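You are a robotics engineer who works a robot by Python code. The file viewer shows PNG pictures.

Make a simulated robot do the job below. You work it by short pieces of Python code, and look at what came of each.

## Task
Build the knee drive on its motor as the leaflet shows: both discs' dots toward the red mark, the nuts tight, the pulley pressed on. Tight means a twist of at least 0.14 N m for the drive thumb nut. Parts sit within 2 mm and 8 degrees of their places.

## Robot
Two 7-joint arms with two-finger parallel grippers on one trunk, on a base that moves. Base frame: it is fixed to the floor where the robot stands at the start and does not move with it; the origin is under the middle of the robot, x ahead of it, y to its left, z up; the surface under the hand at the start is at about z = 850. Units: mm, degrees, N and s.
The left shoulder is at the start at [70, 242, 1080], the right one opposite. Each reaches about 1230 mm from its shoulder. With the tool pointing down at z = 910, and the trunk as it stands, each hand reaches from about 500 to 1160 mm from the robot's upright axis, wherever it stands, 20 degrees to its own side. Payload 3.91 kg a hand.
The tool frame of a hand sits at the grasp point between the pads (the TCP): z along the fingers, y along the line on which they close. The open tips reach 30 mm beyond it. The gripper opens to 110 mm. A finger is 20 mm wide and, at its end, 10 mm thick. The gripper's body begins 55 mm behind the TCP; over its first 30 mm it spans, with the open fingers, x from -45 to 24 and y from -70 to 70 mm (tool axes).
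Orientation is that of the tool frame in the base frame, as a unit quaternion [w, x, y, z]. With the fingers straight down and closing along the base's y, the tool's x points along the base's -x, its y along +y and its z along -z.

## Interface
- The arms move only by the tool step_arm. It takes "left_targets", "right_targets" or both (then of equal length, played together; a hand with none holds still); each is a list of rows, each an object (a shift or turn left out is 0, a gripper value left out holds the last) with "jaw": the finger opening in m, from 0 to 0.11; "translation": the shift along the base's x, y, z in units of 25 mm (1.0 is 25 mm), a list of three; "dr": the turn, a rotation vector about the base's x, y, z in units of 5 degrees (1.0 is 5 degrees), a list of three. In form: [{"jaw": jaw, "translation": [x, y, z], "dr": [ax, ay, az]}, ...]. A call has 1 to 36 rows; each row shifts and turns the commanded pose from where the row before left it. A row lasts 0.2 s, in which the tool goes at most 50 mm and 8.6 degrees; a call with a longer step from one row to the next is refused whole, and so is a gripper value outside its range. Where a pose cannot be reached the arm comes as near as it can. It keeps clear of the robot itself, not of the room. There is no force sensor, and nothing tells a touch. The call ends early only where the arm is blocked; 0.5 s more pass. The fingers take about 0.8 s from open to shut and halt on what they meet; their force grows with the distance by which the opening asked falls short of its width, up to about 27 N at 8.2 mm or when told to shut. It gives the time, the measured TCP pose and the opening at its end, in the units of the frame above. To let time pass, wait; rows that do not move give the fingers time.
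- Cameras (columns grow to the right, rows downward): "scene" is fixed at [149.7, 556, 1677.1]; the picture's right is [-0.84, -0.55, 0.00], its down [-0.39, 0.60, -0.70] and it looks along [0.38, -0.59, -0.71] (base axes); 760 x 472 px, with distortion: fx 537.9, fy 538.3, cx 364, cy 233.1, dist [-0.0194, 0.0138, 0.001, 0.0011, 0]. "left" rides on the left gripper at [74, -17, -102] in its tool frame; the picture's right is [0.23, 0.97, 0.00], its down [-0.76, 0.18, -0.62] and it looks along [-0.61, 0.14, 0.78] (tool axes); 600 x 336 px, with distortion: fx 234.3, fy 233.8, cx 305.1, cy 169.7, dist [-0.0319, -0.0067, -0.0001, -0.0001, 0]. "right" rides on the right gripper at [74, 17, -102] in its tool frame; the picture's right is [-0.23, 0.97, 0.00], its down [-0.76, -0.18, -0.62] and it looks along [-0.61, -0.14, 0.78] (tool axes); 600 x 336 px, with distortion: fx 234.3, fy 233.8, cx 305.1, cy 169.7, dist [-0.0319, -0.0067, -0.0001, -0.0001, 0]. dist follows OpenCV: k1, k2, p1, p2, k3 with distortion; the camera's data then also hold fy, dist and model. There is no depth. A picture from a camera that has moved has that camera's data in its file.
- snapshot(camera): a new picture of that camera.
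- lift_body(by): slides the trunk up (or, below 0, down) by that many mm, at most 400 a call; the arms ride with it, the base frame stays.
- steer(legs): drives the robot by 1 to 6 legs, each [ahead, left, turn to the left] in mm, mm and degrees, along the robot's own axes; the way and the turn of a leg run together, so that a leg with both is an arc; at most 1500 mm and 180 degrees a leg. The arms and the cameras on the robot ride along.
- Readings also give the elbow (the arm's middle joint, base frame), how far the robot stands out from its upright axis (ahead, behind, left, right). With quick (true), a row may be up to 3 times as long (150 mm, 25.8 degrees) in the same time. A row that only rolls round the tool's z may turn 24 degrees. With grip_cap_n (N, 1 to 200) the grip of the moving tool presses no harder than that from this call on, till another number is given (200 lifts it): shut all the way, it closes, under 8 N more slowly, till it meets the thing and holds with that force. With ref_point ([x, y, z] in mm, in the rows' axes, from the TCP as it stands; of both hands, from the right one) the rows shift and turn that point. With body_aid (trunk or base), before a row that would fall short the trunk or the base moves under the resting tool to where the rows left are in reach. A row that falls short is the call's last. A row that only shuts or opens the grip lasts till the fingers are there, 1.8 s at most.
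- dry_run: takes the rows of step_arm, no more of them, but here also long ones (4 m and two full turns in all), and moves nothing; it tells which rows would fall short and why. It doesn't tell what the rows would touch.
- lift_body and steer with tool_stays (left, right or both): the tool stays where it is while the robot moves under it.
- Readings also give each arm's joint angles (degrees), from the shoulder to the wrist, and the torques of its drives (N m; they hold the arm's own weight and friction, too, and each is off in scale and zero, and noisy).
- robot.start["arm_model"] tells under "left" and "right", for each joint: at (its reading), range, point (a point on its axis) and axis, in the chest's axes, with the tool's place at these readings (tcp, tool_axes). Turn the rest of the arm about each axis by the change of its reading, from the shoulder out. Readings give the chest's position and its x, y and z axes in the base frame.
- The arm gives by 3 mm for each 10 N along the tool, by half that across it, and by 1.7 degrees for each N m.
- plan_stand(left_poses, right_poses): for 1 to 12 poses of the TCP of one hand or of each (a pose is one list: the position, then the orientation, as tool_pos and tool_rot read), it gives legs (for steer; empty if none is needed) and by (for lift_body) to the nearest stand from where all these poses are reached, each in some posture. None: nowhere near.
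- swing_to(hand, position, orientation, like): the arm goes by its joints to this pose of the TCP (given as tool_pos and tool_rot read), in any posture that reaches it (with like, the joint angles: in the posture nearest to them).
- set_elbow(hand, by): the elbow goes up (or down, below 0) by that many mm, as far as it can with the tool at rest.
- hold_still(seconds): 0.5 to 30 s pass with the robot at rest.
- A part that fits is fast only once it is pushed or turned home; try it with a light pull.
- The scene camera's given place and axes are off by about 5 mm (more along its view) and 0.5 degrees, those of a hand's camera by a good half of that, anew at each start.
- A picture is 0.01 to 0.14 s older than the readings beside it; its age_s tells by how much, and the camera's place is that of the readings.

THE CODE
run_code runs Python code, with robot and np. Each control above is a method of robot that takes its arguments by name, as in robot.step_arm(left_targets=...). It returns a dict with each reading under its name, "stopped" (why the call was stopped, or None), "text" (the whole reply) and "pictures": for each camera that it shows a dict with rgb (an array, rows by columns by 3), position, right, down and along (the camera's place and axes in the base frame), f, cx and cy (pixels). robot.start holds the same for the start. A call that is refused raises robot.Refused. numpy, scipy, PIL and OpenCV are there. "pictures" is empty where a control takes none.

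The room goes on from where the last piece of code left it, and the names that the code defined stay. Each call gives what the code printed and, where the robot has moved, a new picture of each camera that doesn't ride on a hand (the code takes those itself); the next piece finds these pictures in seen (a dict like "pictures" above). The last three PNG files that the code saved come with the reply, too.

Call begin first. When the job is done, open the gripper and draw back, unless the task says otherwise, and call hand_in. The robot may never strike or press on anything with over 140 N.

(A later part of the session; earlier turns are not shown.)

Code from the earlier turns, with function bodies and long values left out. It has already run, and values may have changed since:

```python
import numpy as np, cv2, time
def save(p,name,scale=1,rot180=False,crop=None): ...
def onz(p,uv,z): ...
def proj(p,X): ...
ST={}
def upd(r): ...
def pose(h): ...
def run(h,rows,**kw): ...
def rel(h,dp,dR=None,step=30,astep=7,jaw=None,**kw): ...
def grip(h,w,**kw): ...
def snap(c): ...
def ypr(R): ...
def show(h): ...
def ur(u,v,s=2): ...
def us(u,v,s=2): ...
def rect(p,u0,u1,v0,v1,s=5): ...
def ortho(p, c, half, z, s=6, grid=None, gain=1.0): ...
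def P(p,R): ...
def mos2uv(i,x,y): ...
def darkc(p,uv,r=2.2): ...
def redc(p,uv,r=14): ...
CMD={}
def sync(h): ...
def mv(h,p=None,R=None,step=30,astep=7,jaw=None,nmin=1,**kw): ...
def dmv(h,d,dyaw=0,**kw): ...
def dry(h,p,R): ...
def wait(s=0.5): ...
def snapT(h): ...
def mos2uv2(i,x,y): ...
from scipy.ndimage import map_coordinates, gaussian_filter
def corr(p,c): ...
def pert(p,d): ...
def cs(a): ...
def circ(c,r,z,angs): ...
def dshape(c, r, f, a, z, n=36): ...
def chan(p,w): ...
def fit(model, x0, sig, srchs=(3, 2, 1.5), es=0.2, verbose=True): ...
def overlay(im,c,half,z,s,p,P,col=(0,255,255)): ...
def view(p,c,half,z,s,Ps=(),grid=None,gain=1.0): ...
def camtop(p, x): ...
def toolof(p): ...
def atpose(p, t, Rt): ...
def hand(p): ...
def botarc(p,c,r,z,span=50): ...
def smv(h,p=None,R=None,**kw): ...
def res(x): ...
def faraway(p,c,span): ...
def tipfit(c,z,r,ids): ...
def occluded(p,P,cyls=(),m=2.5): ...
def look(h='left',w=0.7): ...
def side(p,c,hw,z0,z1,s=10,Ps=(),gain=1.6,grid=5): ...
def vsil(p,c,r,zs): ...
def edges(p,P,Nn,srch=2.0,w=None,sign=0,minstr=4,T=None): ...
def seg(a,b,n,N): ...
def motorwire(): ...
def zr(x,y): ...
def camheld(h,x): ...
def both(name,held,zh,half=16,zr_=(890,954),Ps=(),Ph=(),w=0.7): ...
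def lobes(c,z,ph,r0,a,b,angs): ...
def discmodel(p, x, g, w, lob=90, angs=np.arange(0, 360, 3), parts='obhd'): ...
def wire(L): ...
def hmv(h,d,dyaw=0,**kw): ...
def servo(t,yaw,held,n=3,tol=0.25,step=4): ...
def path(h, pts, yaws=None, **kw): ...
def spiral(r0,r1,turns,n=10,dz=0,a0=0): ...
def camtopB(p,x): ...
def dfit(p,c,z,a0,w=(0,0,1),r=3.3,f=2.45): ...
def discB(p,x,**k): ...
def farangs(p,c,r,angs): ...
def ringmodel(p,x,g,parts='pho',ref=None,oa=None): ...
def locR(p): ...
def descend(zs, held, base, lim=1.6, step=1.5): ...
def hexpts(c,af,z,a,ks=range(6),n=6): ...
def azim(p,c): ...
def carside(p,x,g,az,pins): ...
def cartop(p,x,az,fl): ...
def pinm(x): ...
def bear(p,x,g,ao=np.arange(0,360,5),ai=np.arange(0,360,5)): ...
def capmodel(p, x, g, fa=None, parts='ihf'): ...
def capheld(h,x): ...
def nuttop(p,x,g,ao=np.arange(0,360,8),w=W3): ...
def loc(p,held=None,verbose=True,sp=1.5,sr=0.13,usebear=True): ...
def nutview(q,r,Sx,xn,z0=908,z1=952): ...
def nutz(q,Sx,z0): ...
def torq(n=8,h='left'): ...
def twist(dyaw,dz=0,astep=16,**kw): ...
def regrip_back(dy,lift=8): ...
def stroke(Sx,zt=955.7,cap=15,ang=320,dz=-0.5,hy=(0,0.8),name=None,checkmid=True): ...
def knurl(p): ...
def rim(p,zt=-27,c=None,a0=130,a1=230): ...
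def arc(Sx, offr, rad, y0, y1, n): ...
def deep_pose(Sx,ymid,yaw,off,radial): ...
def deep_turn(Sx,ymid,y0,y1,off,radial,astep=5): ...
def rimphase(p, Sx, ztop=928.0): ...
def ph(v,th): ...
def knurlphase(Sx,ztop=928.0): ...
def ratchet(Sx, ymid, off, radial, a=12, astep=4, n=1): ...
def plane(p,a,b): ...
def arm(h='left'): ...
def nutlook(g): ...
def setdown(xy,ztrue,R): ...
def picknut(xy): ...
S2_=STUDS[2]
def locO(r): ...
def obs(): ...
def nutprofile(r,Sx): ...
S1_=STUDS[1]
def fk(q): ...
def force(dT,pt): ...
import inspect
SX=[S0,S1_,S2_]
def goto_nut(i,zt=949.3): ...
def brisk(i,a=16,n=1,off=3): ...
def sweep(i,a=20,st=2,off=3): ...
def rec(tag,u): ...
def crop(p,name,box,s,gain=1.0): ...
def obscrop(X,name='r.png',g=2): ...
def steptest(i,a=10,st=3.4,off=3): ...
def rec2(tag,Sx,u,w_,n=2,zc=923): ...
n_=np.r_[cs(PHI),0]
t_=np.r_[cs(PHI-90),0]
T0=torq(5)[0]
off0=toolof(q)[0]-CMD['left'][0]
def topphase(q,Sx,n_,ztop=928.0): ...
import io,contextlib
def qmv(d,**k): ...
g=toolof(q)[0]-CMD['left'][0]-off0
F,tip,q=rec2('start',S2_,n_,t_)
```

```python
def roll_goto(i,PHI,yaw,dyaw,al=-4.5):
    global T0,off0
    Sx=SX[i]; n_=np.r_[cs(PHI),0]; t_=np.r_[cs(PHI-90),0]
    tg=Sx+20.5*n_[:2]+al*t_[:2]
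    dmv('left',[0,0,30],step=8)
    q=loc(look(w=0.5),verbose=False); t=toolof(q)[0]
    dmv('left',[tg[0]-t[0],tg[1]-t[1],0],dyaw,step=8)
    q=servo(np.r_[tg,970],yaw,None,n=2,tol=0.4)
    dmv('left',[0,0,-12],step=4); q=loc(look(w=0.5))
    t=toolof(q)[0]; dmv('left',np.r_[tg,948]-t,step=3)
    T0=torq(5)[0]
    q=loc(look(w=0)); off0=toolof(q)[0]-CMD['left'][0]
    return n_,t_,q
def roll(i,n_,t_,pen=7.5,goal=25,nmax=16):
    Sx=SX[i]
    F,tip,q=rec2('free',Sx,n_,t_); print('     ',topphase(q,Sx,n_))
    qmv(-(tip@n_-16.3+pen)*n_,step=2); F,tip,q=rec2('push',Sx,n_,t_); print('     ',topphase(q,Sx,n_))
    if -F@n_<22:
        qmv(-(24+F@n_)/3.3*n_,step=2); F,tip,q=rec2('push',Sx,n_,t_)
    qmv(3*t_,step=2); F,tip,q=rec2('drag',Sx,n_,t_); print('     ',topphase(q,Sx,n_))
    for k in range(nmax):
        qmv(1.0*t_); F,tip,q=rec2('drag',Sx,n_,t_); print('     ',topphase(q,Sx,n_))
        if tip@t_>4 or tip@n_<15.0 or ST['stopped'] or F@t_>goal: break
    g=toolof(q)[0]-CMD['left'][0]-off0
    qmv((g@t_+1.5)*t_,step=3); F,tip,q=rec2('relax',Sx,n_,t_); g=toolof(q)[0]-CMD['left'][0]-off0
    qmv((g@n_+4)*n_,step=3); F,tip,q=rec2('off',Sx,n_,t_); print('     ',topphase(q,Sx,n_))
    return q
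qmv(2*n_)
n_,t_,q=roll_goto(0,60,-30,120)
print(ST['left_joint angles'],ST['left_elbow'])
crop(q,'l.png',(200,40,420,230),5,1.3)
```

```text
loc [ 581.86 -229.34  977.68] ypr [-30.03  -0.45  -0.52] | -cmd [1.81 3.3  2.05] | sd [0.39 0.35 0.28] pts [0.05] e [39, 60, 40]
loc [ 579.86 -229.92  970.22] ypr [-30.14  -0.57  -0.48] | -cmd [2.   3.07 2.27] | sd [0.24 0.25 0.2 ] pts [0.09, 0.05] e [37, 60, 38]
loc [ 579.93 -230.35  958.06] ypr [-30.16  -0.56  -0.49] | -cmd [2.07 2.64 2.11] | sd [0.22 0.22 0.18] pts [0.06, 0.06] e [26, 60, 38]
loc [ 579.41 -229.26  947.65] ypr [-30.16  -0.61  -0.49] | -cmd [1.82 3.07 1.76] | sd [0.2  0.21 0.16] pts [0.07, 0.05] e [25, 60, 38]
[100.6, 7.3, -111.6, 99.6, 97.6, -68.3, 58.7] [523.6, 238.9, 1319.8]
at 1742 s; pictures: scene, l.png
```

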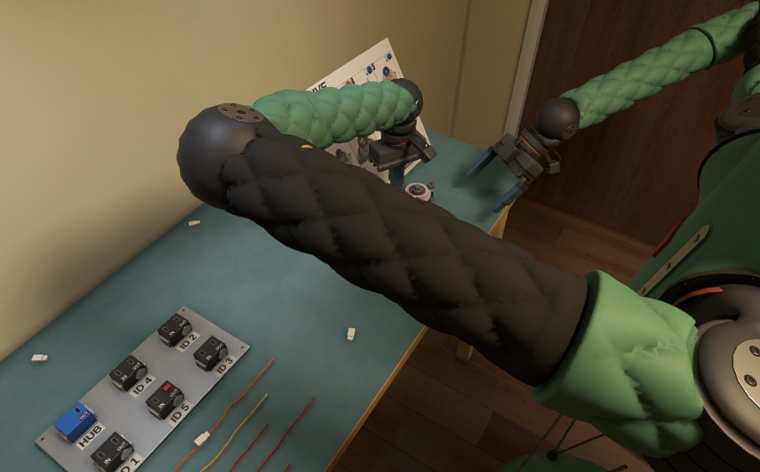

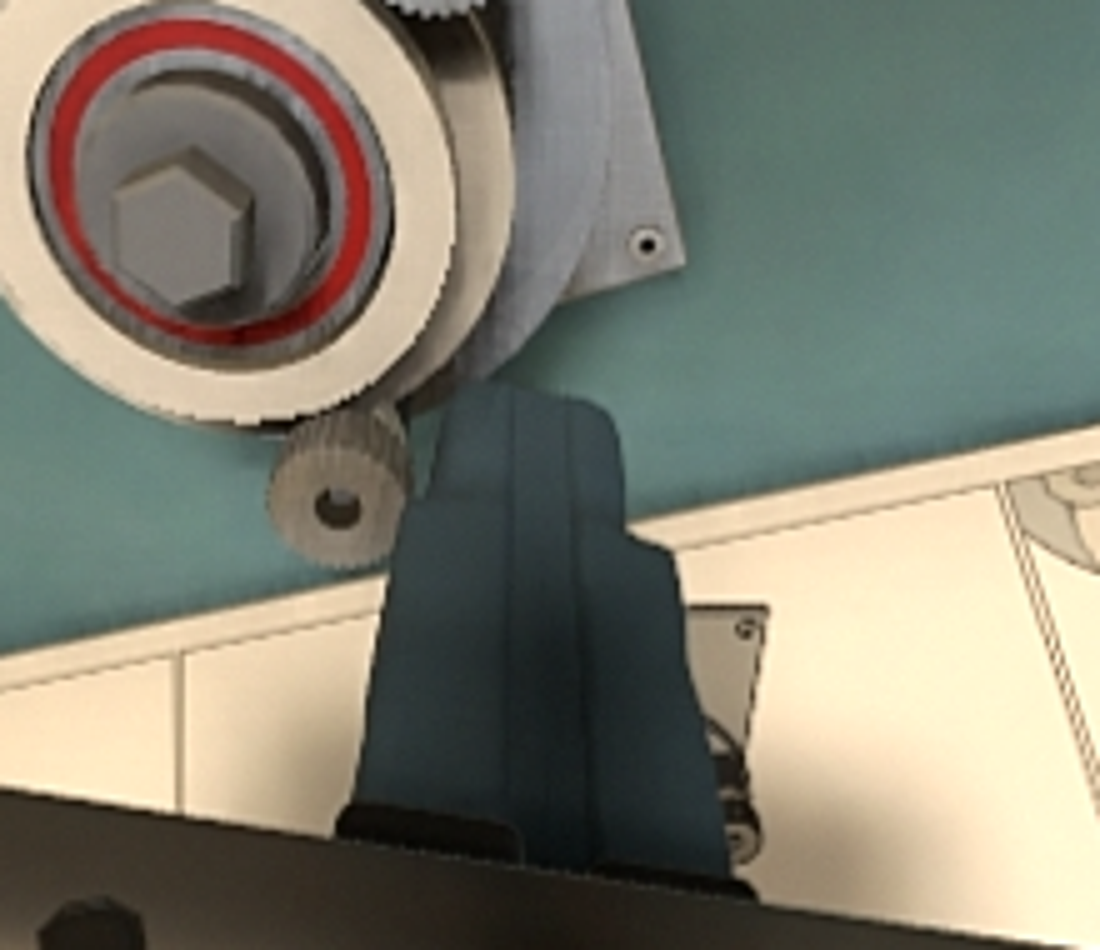

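```python
q=roll(0,n_,t_)
crop(q,'l.png',(200,40,420,230),5,1.3)
```

```text
free w 0.2 F push -0.3 drag -0.1 z -0.5 | axis at out 20.5 along -5.2 | give -0.0 0.0 -0.1 ypr [-30.15  -0.63  -0.49] T [-0.02 -0.06 -0.03] None
      [(0.24, -0.6), (0.32, 2.5)]
push w 0.2 F push 21.5 drag 3.0 z 0.2 | axis at out 16.5 along -5.0 | give 7.1 0.1 0.1 ypr [-29.68  -0.34   0.77] T [ 1.61  4.45 -0.09] None
      [(0.23, -1.8), (0.27, 2.7)]
push w 0.2 F push 23.4 drag 2.4 z 0.1 | axis at out 16.3 along -5.0 | give 7.7 0.1 0.0 ypr [-29.61  -0.31   0.88] T [ 1.9   4.78 -0.15] None
drag w 0.2 F push 24.8 drag 8.8 z -0.5 | axis at out 16.3 along -4.9 | give 7.6 -2.7 0.1 ypr [-29.72  -0.58   0.92] T [ 0.95  5.68 -0.08] None
      [(0.35, -1.1), (0.44, 2.6)]
drag w 0.2 F push 24.1 drag 12.7 z -1.7 | axis at out 16.3 along -4.8 | give 7.6 -3.5 0.1 ypr [-29.83  -0.82   0.91] T [ 0.24  6.01 -0.12] None
      [(0.36, -1.5), (0.43, 2.4)]
drag w 0.2 F push 25.4 drag 15.5 z -2.0 | axis at out 16.2 along -4.6 | give 7.6 -4.3 0.0 ypr [-29.87  -1.03   0.95] T [-0.15  6.54 -0.13] None
      [(0.34, -0.6), (0.37, 2.6)]
drag w 0.2 F push 25.6 drag 20.2 z -3.7 | axis at out 16.3 along -4.4 | give 7.6 -4.9 0.1 ypr [-29.98  -1.27   0.92] T [-0.87  7.12 -0.03] None
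      [(0.22, -2.7), (0.27, 1.0)]
drag w 0.2 F push 26.0 drag 22.9 z -3.4 | axis at out 16.2 along -4.1 | give 7.6 -5.6 0.0 ypr [-30.04  -1.41   0.95] T [-1.28  7.48 -0.01] None
      [(0.4, -2.5), (0.25, -1.0)]
drag w 0.2 F push 26.3 drag 23.2 z -1.6 | axis at out 16.3 along -3.8 | give 7.6 -6.3 -0.1 ypr [-30.04  -1.46   0.97] T [-1.31  7.6   0.01] None
      [(0.39, -2.3), (0.31, -2.2)]
drag w 0.2 F push 26.4 drag 25.5 z -4.2 | axis at out 16.3 along -2.4 | give 7.6 -5.8 -0.0 ypr [-30.16  -1.51   0.95] T [-1.6   7.88  0.02] None
      [(0.49, -4.5), (0.36, -1.6)]
relax w 0.2 F push 24.8 drag 9.3 z -0.5 | axis at out 16.3 along -2.2 | give 7.7 -1.6 -0.3 ypr [-29.82  -0.79   0.91] T [ 0.92  5.78 -0.  ] None
off w 0.2 F push -0.2 drag 0.0 z 0.7 | axis at out 20.5 along -0.6 | give 0.7 -0.3 -0.3 ypr [-29.96  -0.14  -0.43] T [-0.02 -0.   -0.02] None
      [(0.62, -4.1), (0.03, 2.0)]
at 1761 s; pictures: scene, l.png
```

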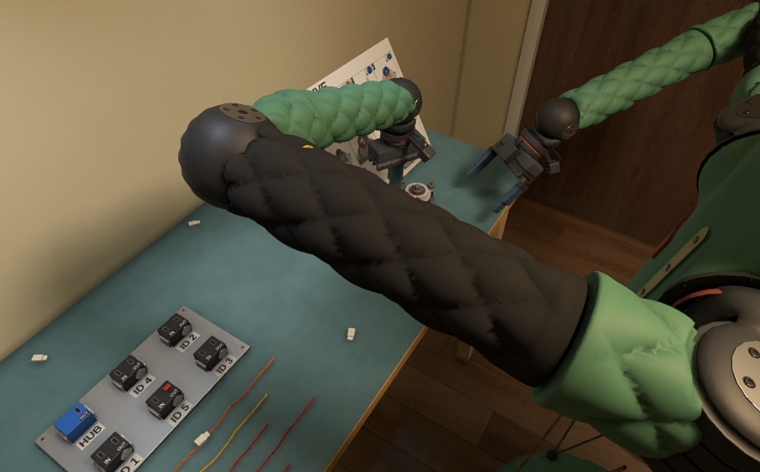

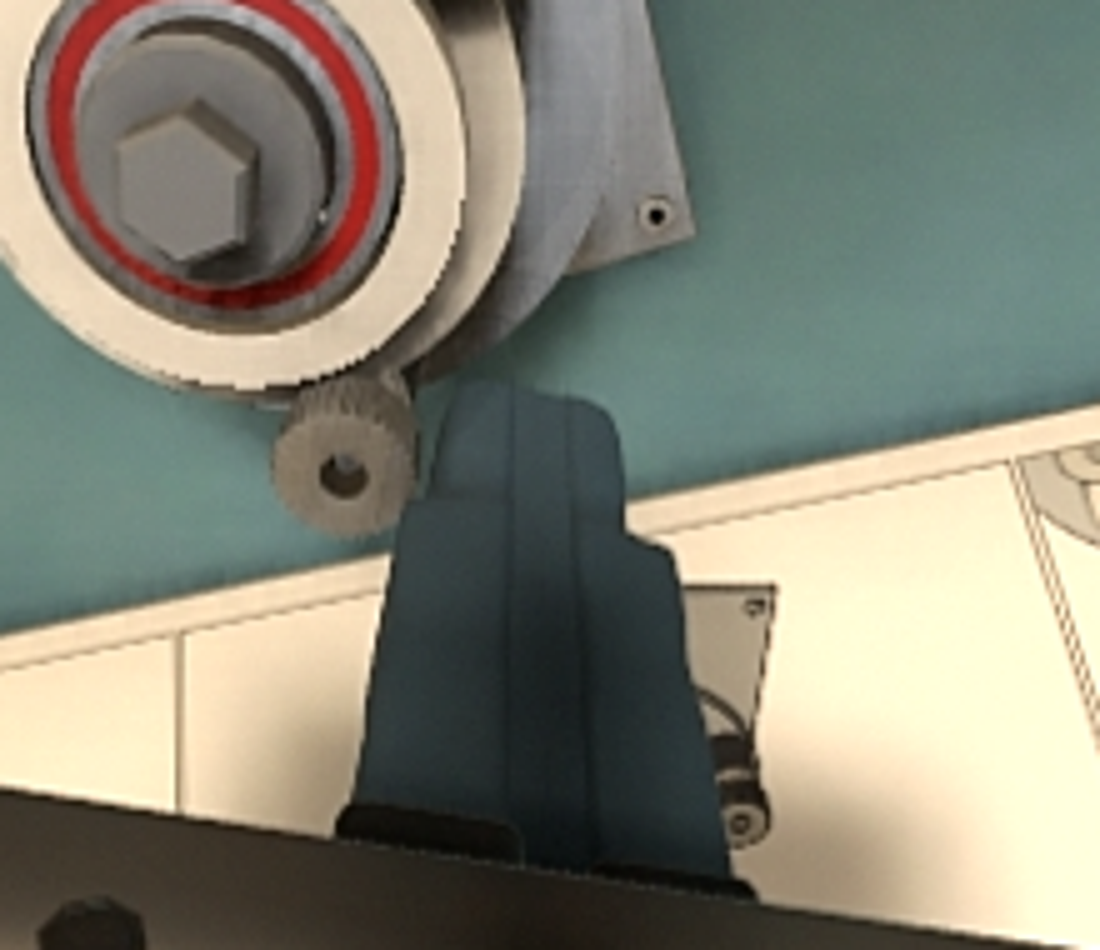

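```python
dmv('left',[0,0,25],step=8)
dmv('left',[-45,15,0],-100,step=8)
twist(-100,astep=14)
dmv('left',[0,0,-0.1])
print(ypr(CMD['left'][1]),ST['left_joint angles'])
dmv('left',[0,0,-0.0]) if False else None
# roll_goto lifts 30 first
n_,t_,q=roll_goto(1,195,-255,-25,al=-2.5)
print(ST['left_joint angles'],ST['left_elbow'])
crop(q,'l.png',(200,40,420,230),5,1.3)
```

```text
[130.66  -0.     0.  ] [97.1, 10.7, -104.6, 106.1, 92.8, -75.2, -135.9]
loc [ 500.09 -226.04 1002.35] ypr [105.29  -0.19   0.2 ] | -cmd [0.81 4.4  1.55] | sd [0.35 0.33 0.27] pts [0.23, 0.27, 0.18, 0.05] e [47, 60, 50]
loc [ 501.14 -225.46  970.88] ypr [104.78  -0.19   0.28] | -cmd [1.79 5.17 2.43] | sd [0.28 0.27 0.24] pts [0.54, 0.06, 0.01] e [37, 60, 40]
loc [ 500.08 -226.75  969.3 ] ypr [104.85  -0.12   0.34] | -cmd [1.72 4.66 1.73] | sd [0.28 0.27 0.24] pts [0.39, 0.03, 0.03] e [36, 60, 41]
dev left [-0.06  3.71  3.03] 0.8118906367326837 time: 1777.5
loc [ 499.65 -226.86  957.84] ypr [104.88  -0.09   0.3 ] | -cmd [1.29 4.55 2.27] | sd [0.32 0.3  0.22] pts [0.52, 0.03] e [30, 60, 41]
loc [ 500.4  -225.98  947.9 ] ypr [104.85  -0.07   0.26] | -cmd [1.53 4.81 2.17] | sd [0.27 0.29 0.2 ] pts [0.81, 0.02] e [24, 60, 39]
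[95.6, 9.3, -105.4, 109.0, 90.2, -74.4, -156.4] [528.3, 258.2, 1277.0]
at 1782 s; pictures: scene, l.png
```

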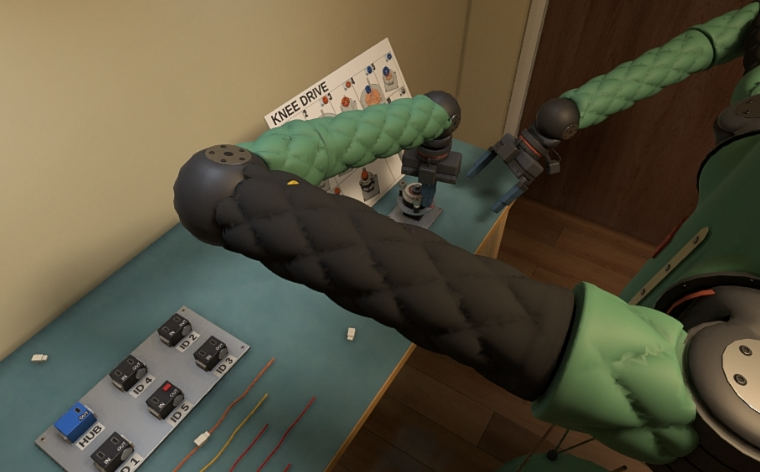

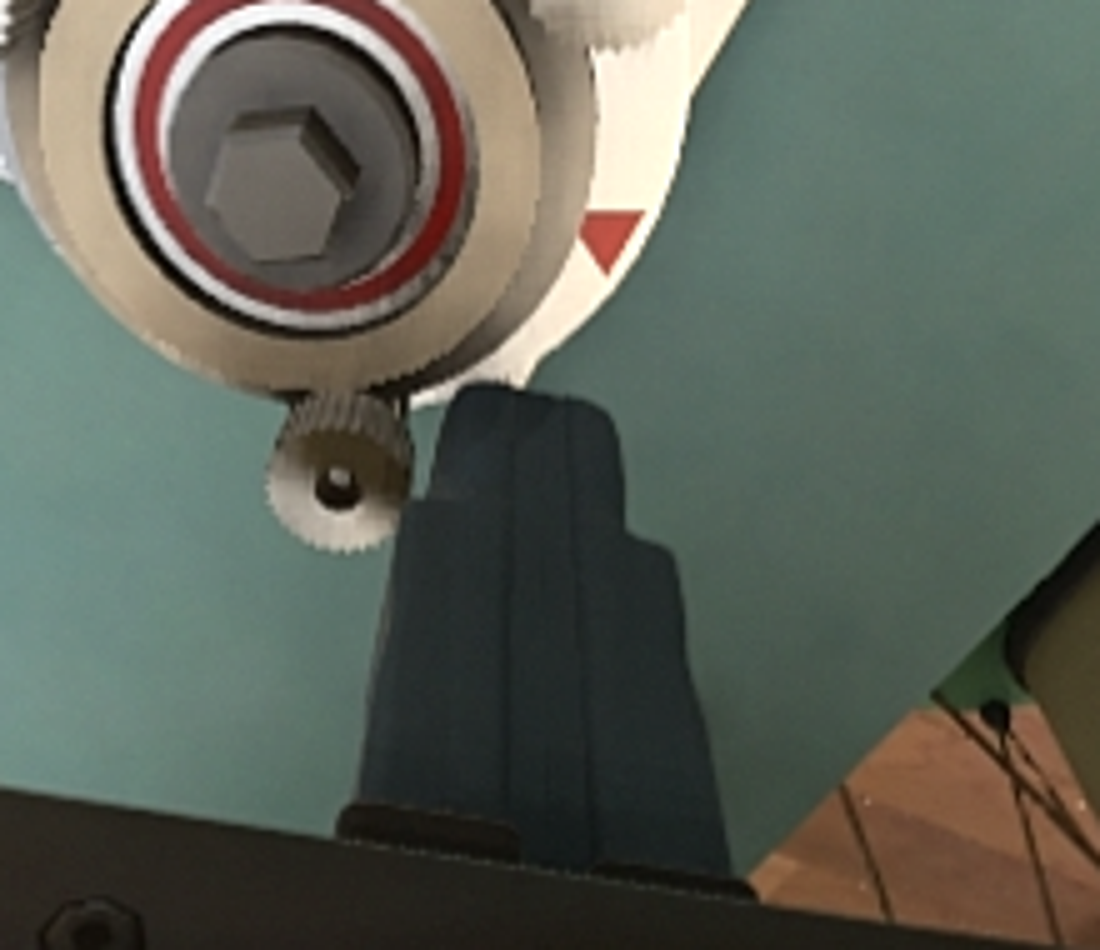

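```python
q=roll(1,n_,t_,pen=7.5)
crop(q,'l.png',(200,40,420,230),5,1.3)
```

```text
free w 0.2 F push 0.1 drag 0.3 z -0.5 | axis at out 20.3 along -2.3 | give -0.0 0.0 -0.1 ypr [104.86  -0.09   0.28] T [ 0.01 -0.08  0.01] None
      [(0.64, 5.4), (0.14, 5.6)]
push w 0.2 F push 17.9 drag -1.0 z 0.5 | axis at out 16.2 along -2.2 | give 7.0 0.2 -1.0 ypr [105.18  -0.15   1.17] T [-3.6  -1.3   0.06] None
      [(0.43, 4.6), (0.03, 2.1)]
push w 0.2 F push 22.0 drag 0.3 z -0.1 | axis at out 16.0 along -2.2 | give 8.6 0.2 -0.8 ypr [105.13  -0.19   1.38] T [-4.28 -1.88  0.01] None
drag w 0.2 F push 23.0 drag 7.7 z 1.1 | axis at out 16.0 along -2.2 | give 8.5 -2.6 -1.1 ypr [105.05  -0.52   1.49] T [-3.83 -3.46  0.1 ] None
      [(0.6, 4.9), (0.45, -0.3)]
drag w 0.2 F push 23.1 drag 10.7 z 1.5 | axis at out 16.0 along -2.1 | give 8.6 -3.4 -1.1 ypr [104.96  -0.73   1.4 ] T [-3.63 -4.08  0.09] None
      [(0.53, 4.5), (0.33, -0.9)]
drag w 0.2 F push 24.6 drag 15.3 z 0.6 | axis at out 15.9 along -1.9 | give 8.4 -4.2 -1.1 ypr [104.83  -1.02   1.52] T [-3.52 -5.14  0.11] None
      [(0.44, 4.6), (0.48, -1.1)]
drag w 0.2 F push 23.8 drag 18.7 z 2.9 | axis at out 16.0 along -1.8 | give 8.5 -5.0 -1.1 ypr [104.84  -1.21   1.48] T [-3.07 -5.76  0.18] None
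      [(0.54, 4.2), (0.39, -0.4)]
drag w 0.2 F push 21.9 drag 21.0 z 1.9 | axis at out 16.0 along -1.3 | give 8.6 -5.4 -1.1 ypr [104.74  -1.38   1.45] T [-2.49 -6.08  0.27] None
      [(0.31, 2.2), (0.31, -0.9)]
drag w 0.2 F push 22.2 drag 21.5 z 2.6 | axis at out 16.0 along -0.6 | give 8.6 -5.7 -1.1 ypr [104.72  -1.4    1.41] T [-2.52 -6.23  0.17] None
      [(0.62, 2.5), (0.38, -2.1)]
drag w 0.2 F push 21.5 drag 19.9 z 3.1 | axis at out 16.0 along 1.3 | give 8.5 -4.8 -1.0 ypr [104.58  -1.43   1.4 ] T [-2.5  -5.87  0.28] None
      [(0.43, 1.5), (0.19, 5.3)]
drag w 0.2 F push 22.2 drag 21.0 z 2.8 | axis at out 16.0 along 1.9 | give 8.5 -5.2 -0.9 ypr [104.6   -1.38   1.4 ] T [-2.53 -6.13  0.29] None
      [(0.64, 1.3), (0.24, 3.0)]
drag w 0.2 F push 21.9 drag 20.8 z 2.4 | axis at out 15.9 along 2.8 | give 8.5 -5.3 -0.8 ypr [104.57  -1.35   1.45] T [-2.51 -6.08  0.29] None
      [(0.26, -3.3), (0.51, 1.0)]
drag w 0.2 F push 22.1 drag 20.7 z 2.1 | axis at out 15.9 along 3.4 | give 8.5 -5.7 -0.9 ypr [104.54  -1.41   1.41] T [-2.56 -6.07  0.35] None
      [(0.48, -2.8), (0.29, -0.6)]
drag w 0.2 F push 21.0 drag 20.5 z 3.0 | axis at out 15.9 along 5.2 | give 8.4 -4.8 -0.8 ypr [104.39  -1.45   1.37] T [-2.36 -5.94  0.33] None
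      [(0.45, -4.4), (0.65, -0.5)]
relax w 0.2 F push 23.0 drag 8.8 z 1.9 | axis at out 15.9 along 5.3 | give 8.4 -1.7 -0.6 ypr [104.68  -0.8    1.53] T [-3.71 -3.69  0.29] None
off w 0.2 F push -0.0 drag -0.2 z -0.8 | axis at out 19.5 along 7.4 | give 0.2 0.2 -0.6 ypr [105.24  -0.29   0.21] T [0.01 0.05 0.09] None
      [(0.37, -4.5), (0.73, -1.5)]
at 1807 s; pictures: scene, l.png
```

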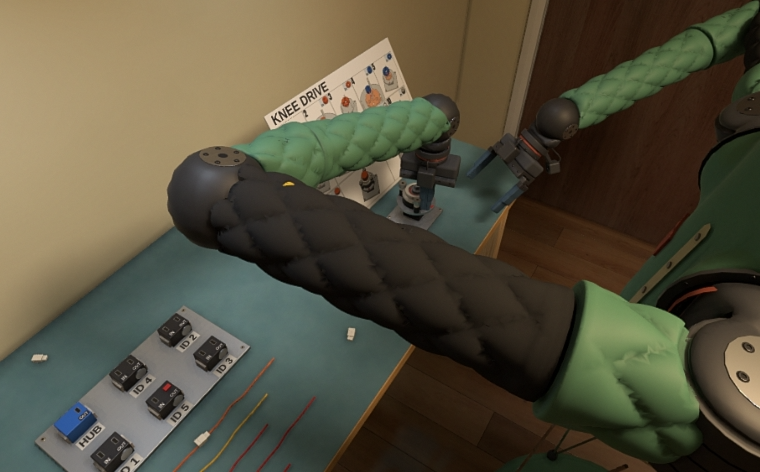

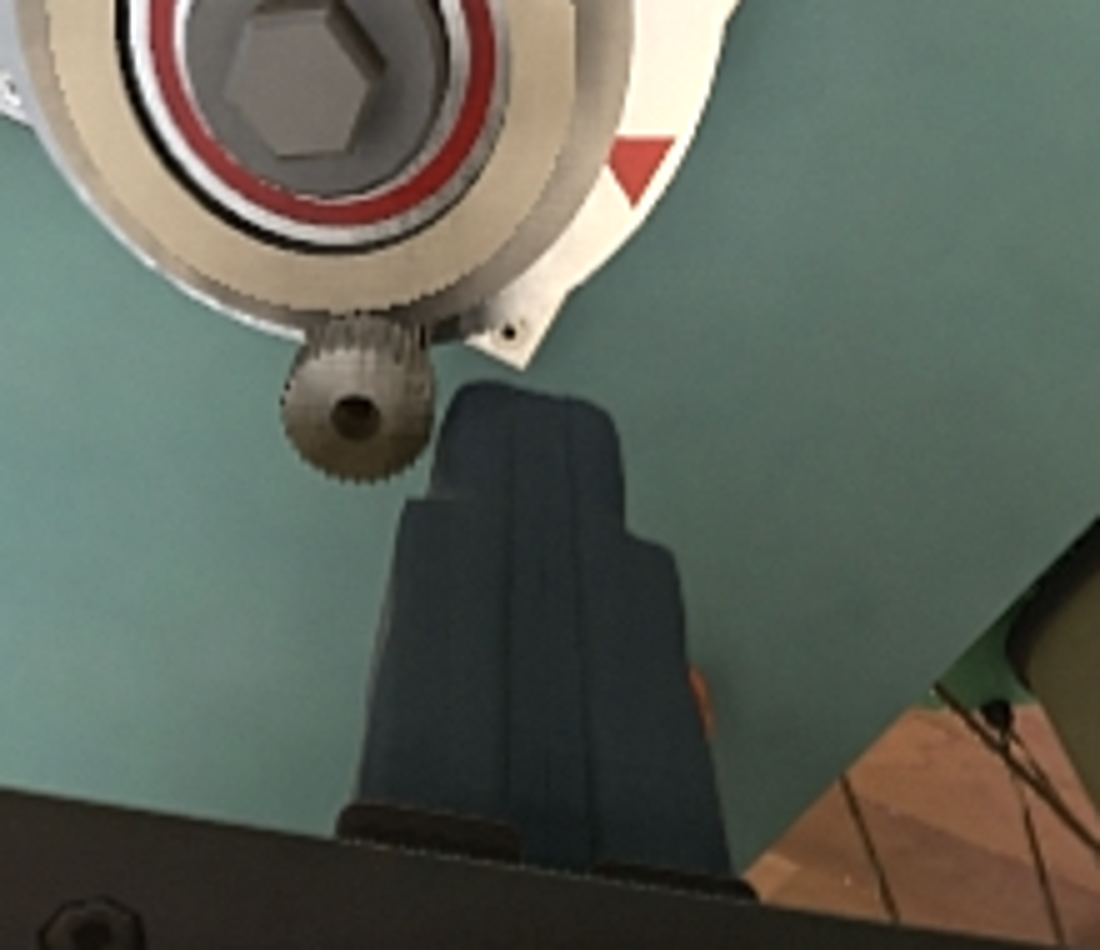

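```python
F,tip,q=rec2('free',S1_,n_,t_)
qmv((20.3-tip@n_)*n_+(-2.5-tip@t_)*t_,step=3)
T0=torq(5)[0]; q=loc(look(w=0)); off0=toolof(q)[0]-CMD['left'][0]
q=roll(1,n_,t_,pen=11,goal=25.5)
```

```text
free w 0.2 F push 0.2 drag -0.2 z -0.3 | axis at out 19.4 along 7.4 | give 0.1 0.2 -0.5 ypr [105.24  -0.31   0.21] T [-0.05  0.01 -0.02] None
loc [ 499.7  -225.88  947.84] ypr [105.3   -0.2    0.13] | -cmd [0.63 5.16 2.12] | sd [0.29 0.27 0.2 ] pts [0.69, 0.01] e [25, 60, 39]
free w 0.2 F push 0.1 drag -0.1 z -0.3 | axis at out 20.9 along -2.1 | give 0.0 -0.0 0.0 ypr [105.31  -0.2    0.12] T [-0.02  0.01 -0.13] None
      [(0.73, -1.2), (0.34, -1.5)]
push w 0.2 F push 28.1 drag -5.2 z -3.2 | axis at out 15.7 along -2.0 | give 9.8 0.1 0.1 ypr [105.14  -0.     1.62] T [-5.94 -1.22 -0.16] None
      [(0.32, -2.3), (0.23, 5.1)]
drag w 0.2 F push 28.2 drag 4.7 z -1.4 | axis at out 15.7 along -1.9 | give 9.8 -2.7 0.1 ypr [104.97  -0.42   1.61] T [-5.13 -3.27  0.09] None
      [(0.57, -0.7), (0.28, 5.9)]
drag w 0.2 F push 29.2 drag 9.0 z 0.1 | axis at out 15.6 along -1.9 | give 9.7 -3.5 0.0 ypr [104.92  -0.71   1.73] T [-4.94 -4.23 -0.11] None
      [(0.55, -0.9), (0.26, 5.4)]
drag w 0.2 F push 29.1 drag 11.9 z -0.4 | axis at out 15.6 along -1.8 | give 9.7 -4.3 -0.1 ypr [104.86  -1.05   1.72] T [-4.74 -4.87 -0.01] None
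      [(0.42, -1.4), (0.18, 5.4)]
drag w 0.2 F push 27.7 drag 15.8 z 1.1 | axis at out 15.7 along -1.6 | give 9.7 -5.1 -0.1 ypr [104.79  -1.17   1.68] T [-4.13 -5.55  0.04] None
      [(0.52, -1.7), (0.44, 4.9)]
drag w 0.2 F push 27.2 drag 18.6 z 1.1 | axis at out 15.7 along -1.4 | give 9.8 -5.8 -0.1 ypr [104.72  -1.4    1.63] T [-3.78 -6.06  0.11] None
      [(0.39, -2.4), (0.5, 5.3)]
drag w 0.2 F push 28.7 drag 22.9 z 1.2 | axis at out 15.7 along -1.3 | give 9.7 -6.6 0.0 ypr [104.76  -1.49   1.7 ] T [-3.68 -7.    0.11] None
      [(0.54, -3.1), (0.42, 3.5)]
drag w 0.2 F push 27.5 drag 25.5 z 1.5 | axis at out 15.7 along -0.9 | give 9.8 -7.1 -0.1 ypr [104.57  -1.75   1.62] T [-3.22 -7.47  0.04] None
      [(0.64, -3.8), (0.3, 2.9)]
relax w 0.2 F push 27.1 drag 4.6 z 0.1 | axis at out 15.6 along -0.8 | give 9.7 -1.9 -0.1 ypr [104.99  -0.6    1.66] T [-4.93 -3.18 -0.1 ] None
off w 0.2 F push -0.0 drag -0.1 z -0.2 | axis at out 18.9 along 1.1 | give -0.1 -0.2 -0.6 ypr [105.23  -0.33   0.15] T [-0.    0.01 -0.13] None
      [(0.56, -4.0), (0.27, 2.3)]
at 1829 s; pictures: scene
```

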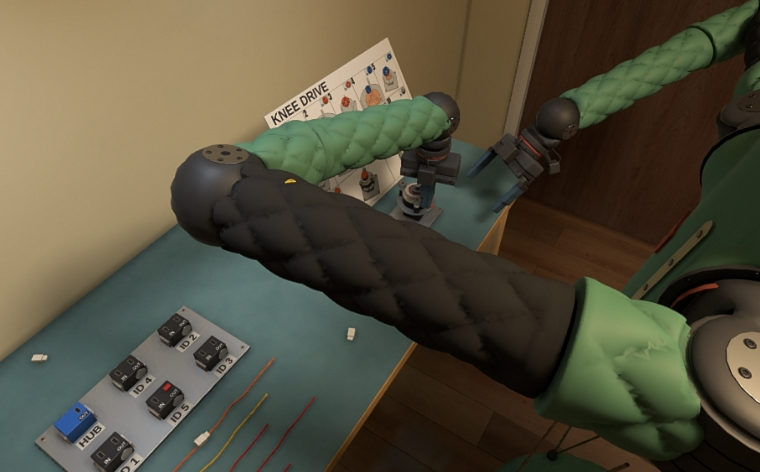

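```python
qmv(4*n_); dmv('left',[0,0,50],step=8)
q=loc(look(w=0.5)); t,Rt=toolof(q); CMD['left']=(CMD['left'][0],CMD['left'][1]); print(t-CMD['left'][0])
dmv('left',[450-t[0],-150-t[1],0],75,step=12)
grip('left',60)
q1=look(); save(q1,'l.png',2); print(toolof(q1)[0],ypr(toolof(q1)[1]),ST['left_joint angles'])
```

```text
loc [ 497.93 -223.1   996.73] ypr [105.22  -0.25   0.11] | -cmd [1.75 5.19 1.  ] | sd [0.33 0.3  0.26] pts [0.24, 0.24, 0.1, 0.04] e [46, 60, 44]
[1.75 5.19 1.  ]
[ 446.72 -151.42  997.68] [-179.74    0.26   -0.18] [100.0, 17.0, -104.8, 121.5, 91.9, -74.9, -76.8]
at 1836 s; pictures: scene, l.png
```

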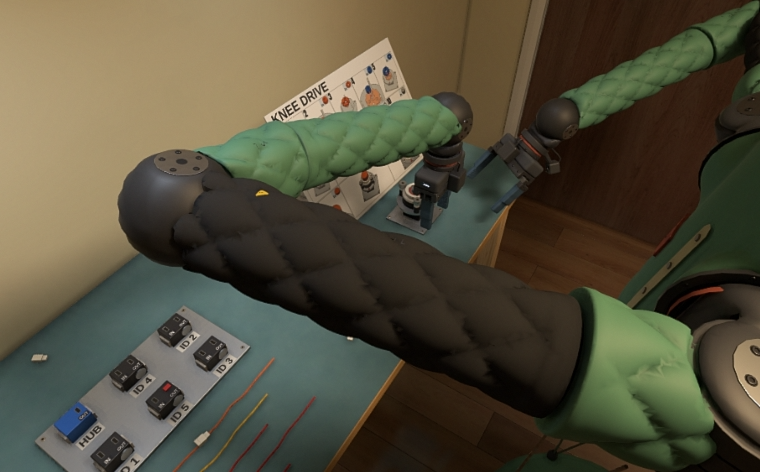

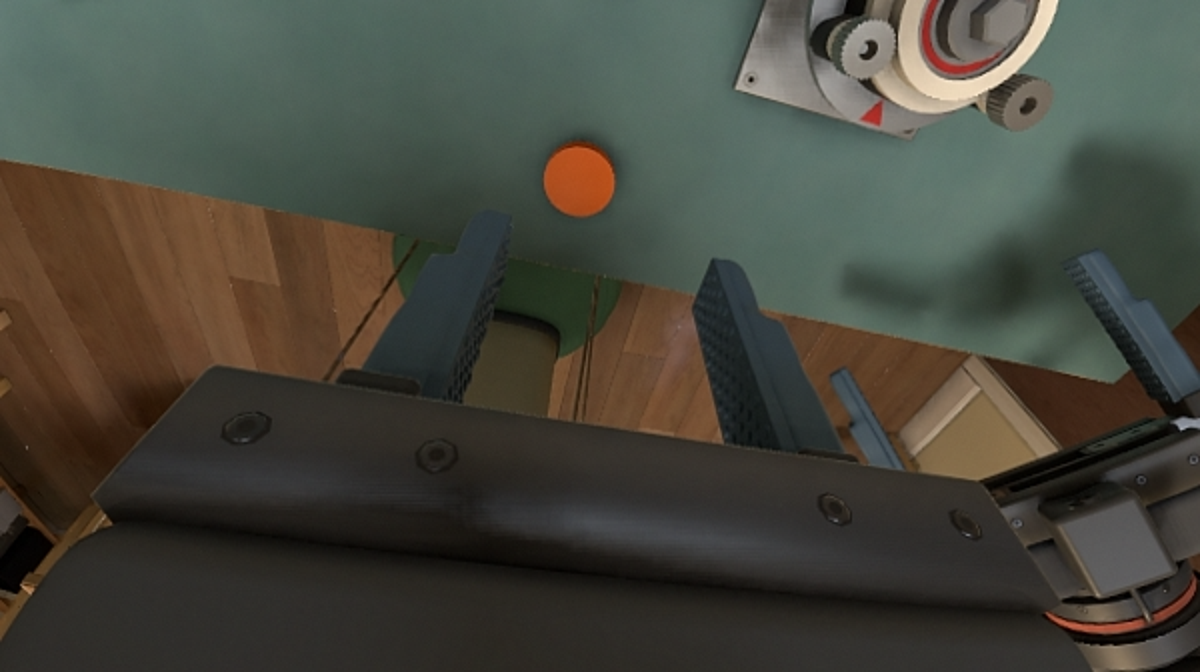

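```python
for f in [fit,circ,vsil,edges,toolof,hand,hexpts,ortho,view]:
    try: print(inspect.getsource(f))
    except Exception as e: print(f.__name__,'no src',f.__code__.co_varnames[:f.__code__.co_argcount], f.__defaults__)
print(onz(q1,(289.7,90.5),862))
PU=onz(q1,(289.7,90.5),862); t=toolof(q1)[0]
dmv('left',[PU[0]-t[0],PU[1]-t[1],0],step=12); dmv('left',[0,0,915-t[2]],step=12)
q2=look(); print(toolof(q2)[0]); crop(q2,'l.png',(200,40,420,230),5,1.2)
```

```text
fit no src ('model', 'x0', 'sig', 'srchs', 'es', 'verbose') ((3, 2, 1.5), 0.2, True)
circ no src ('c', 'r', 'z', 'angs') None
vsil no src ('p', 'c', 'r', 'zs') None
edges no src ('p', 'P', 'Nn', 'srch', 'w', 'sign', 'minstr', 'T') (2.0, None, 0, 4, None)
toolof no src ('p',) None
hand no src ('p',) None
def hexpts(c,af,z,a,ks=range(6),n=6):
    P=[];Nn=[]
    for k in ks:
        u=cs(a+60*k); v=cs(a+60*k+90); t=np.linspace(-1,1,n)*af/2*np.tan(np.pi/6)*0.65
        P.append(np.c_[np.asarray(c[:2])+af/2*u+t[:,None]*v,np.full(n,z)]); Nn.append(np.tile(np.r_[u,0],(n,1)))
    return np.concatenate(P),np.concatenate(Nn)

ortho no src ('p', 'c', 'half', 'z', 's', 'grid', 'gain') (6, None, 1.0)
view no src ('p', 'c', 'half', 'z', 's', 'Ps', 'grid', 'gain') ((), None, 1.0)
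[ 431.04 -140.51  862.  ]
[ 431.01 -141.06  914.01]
at 1840 s; pictures: scene, l.png
```

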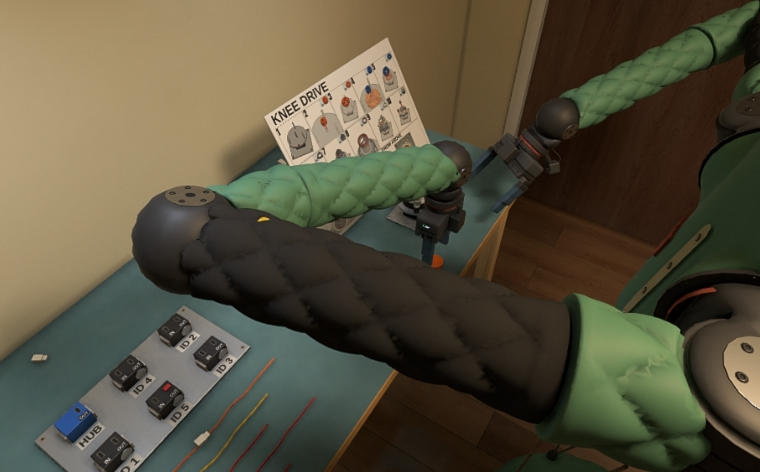

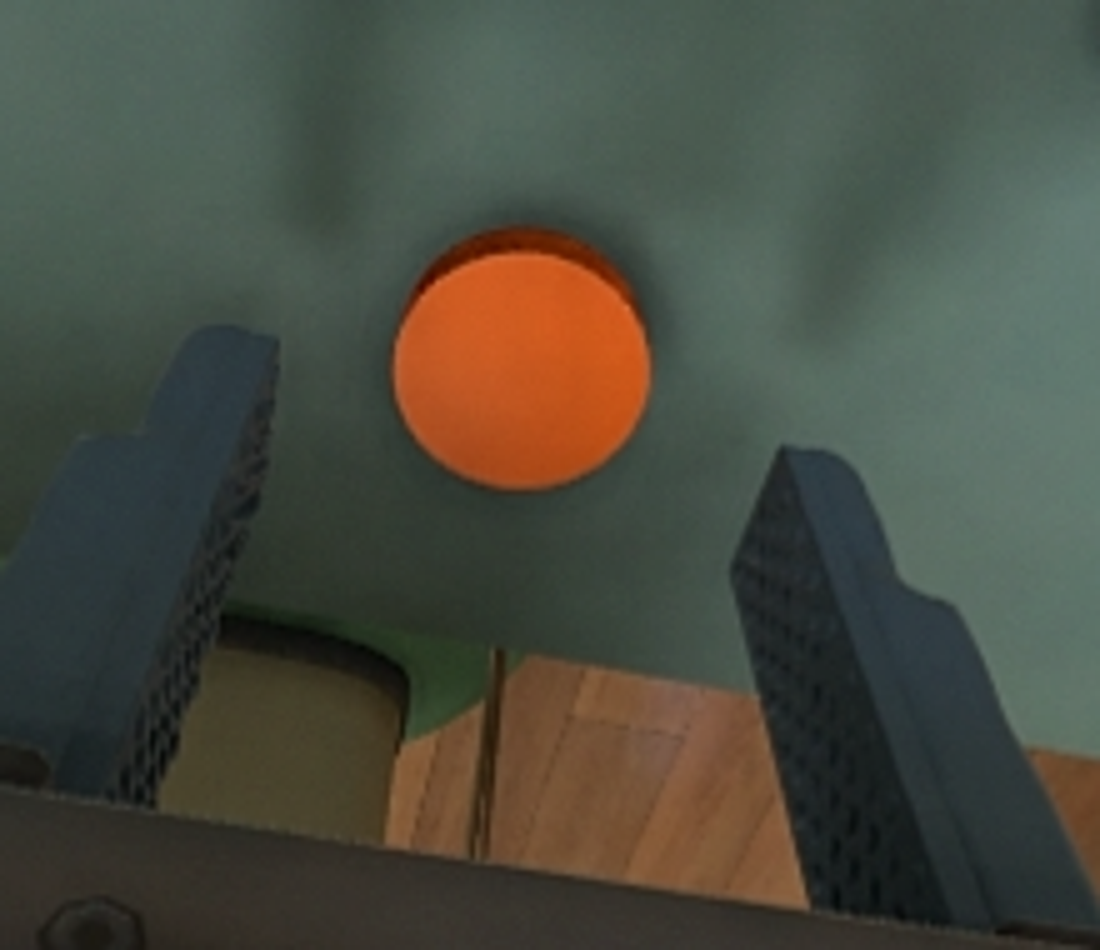

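```python
def pmodel(p,x,zb=850.5):
    az=azim(p,x[:2])
    P,Nn=circ(x[:2],x[2],zb+x[3],np.arange(0,360,8))
    P2,N2=circ(x[:2],x[2],zb,az+np.arange(-45,46,6))
    return [(p,P,Nn,dict(w=(1,0,0),sign=-1)),(p,P2,N2,dict(w=(1,-1,0),sign=-1))]
xp=fit(lambda x:pmodel(q2,x),[431,-140.5,19,12],[3,3,2,4],srchs=(4,3,2,1.5))
xp1=fit(lambda x:pmodel(q1,x),xp,[3,3,2,4],srchs=(4,3,2,1.5))
print(xp,xp1)
r=obs(); uv=proj(r,np.r_[xp[:2],856]); print(uv)
save(r,'r.png',2,True)
```

```text
fit [ 430.5  -141.58   18.03    9.31] n 61 of 61 mad 0.03
fit [ 429.3  -140.09   18.12    8.91] n 61 of 61 mad 0.09
[ 430.5  -141.58   18.03    9.31] [ 429.3  -140.09   18.12    8.91]
[414.74 112.82]
at 1840 s; pictures: r.png
```

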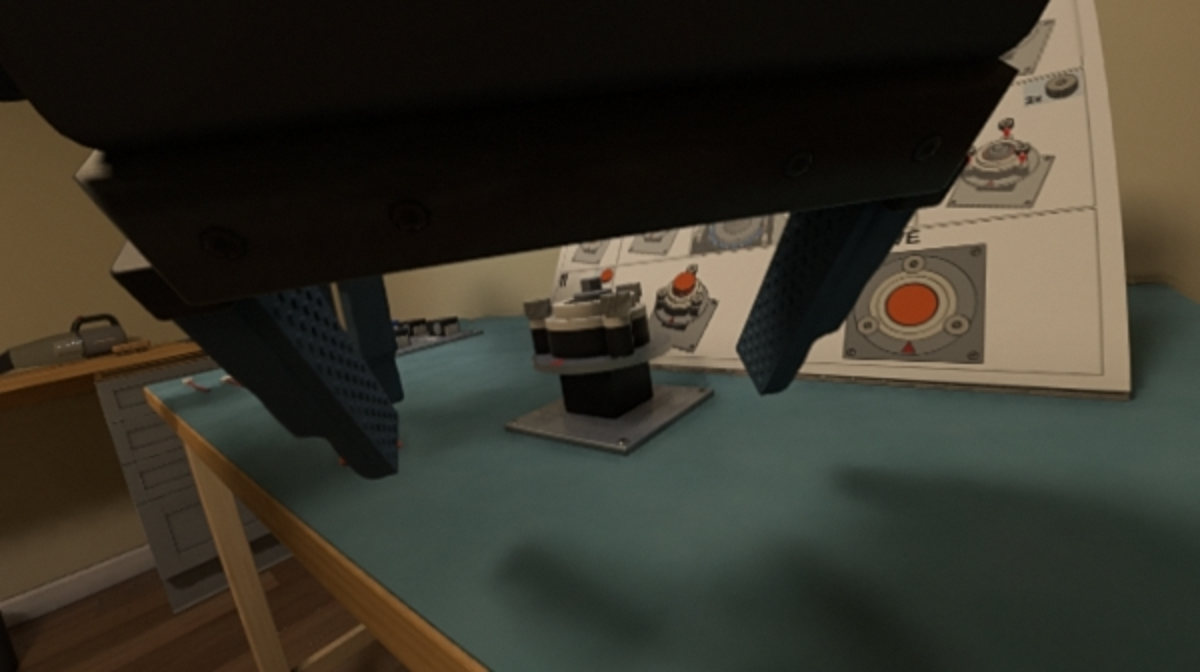

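```python
t=toolof(q2)[0]
dmv('left',[xp[0]-t[0],xp[1]-t[1]+0.25,0]); grip('left',48); dmv('left',[0,0,895-t[2]],step=5)
q3=look(); t=toolof(q3)[0]; xp3=fit(lambda x:pmodel(q3,x),xp,[3,3,.1,2],srchs=(3,2,1.5)); print(t,ypr(toolof(q3)[1]))
dmv('left',[xp3[0]-t[0],xp3[1]-t[1]+0.25,0]); dmv('left',[0,0,882.5-t[2]],step=3)
q4=look(); t=toolof(q4)[0]; xp4=fit(lambda x:pmodel(q4,x),xp3,[3,3,.1,2],srchs=(3,2,1.5)); print(t,ypr(toolof(q4)[1]))
crop(q4,'l.png',(200,40,420,230),5,1.2)
```

```text
fit [ 429.93 -139.5    18.17    9.33] n 61 of 61 mad 0.1
[ 431.62 -139.5   896.01] [-179.77    0.36   -0.23]
fit [ 429.71 -140.51   18.07    9.54] n 61 of 61 mad 0.1
[ 429.02 -139.82  882.61] [-179.68    0.38   -0.28]
at 1845 s; pictures: scene, l.png
```

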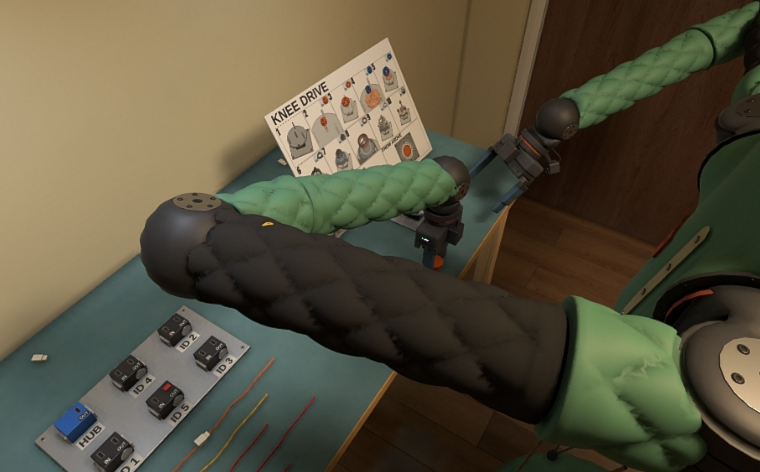

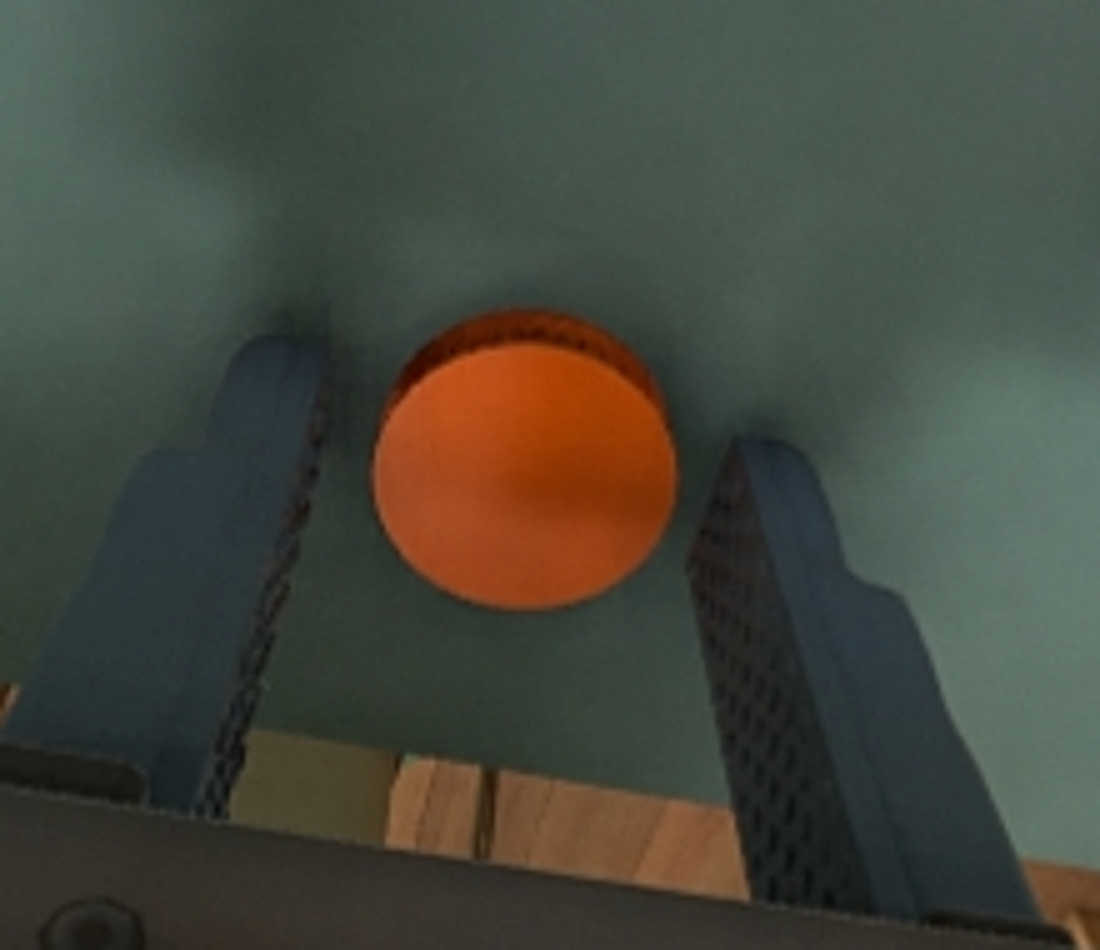

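```python
dmv('left',[xp4[0]-t[0],xp4[1]-t[1]+0.25,881.0-t[2]])
q5=look(); t=toolof(q5)[0]; print(t)
grip('left',0,grip_cap_n=12); print(ST['left_width']); grip('left',0,grip_cap_n=200); print(ST['left_width'])
dmv('left',[0,0,6],step=2); dmv('left',[0,0,40],step=10)
q6=look(); print(toolof(q6)[0],ST['left_width']); crop(q6,'l.png',(200,40,420,230),5,1.2)
h6=hand(q6); print({k:h6[k] for k in ('position','along')})
```

```text
[ 429.68 -140.55  880.33]
35.1
34.9
dev left [-2.85  2.54  2.68] 0.42615784595767625 time: 1849.1
[ 430.02 -141.46  927.66] 34.9
{'position': array([-70.61, -15.73,  98.42]), 'along': array([ 0.61,  0.15, -0.78])}
at 1851 s; pictures: scene, l.png
```

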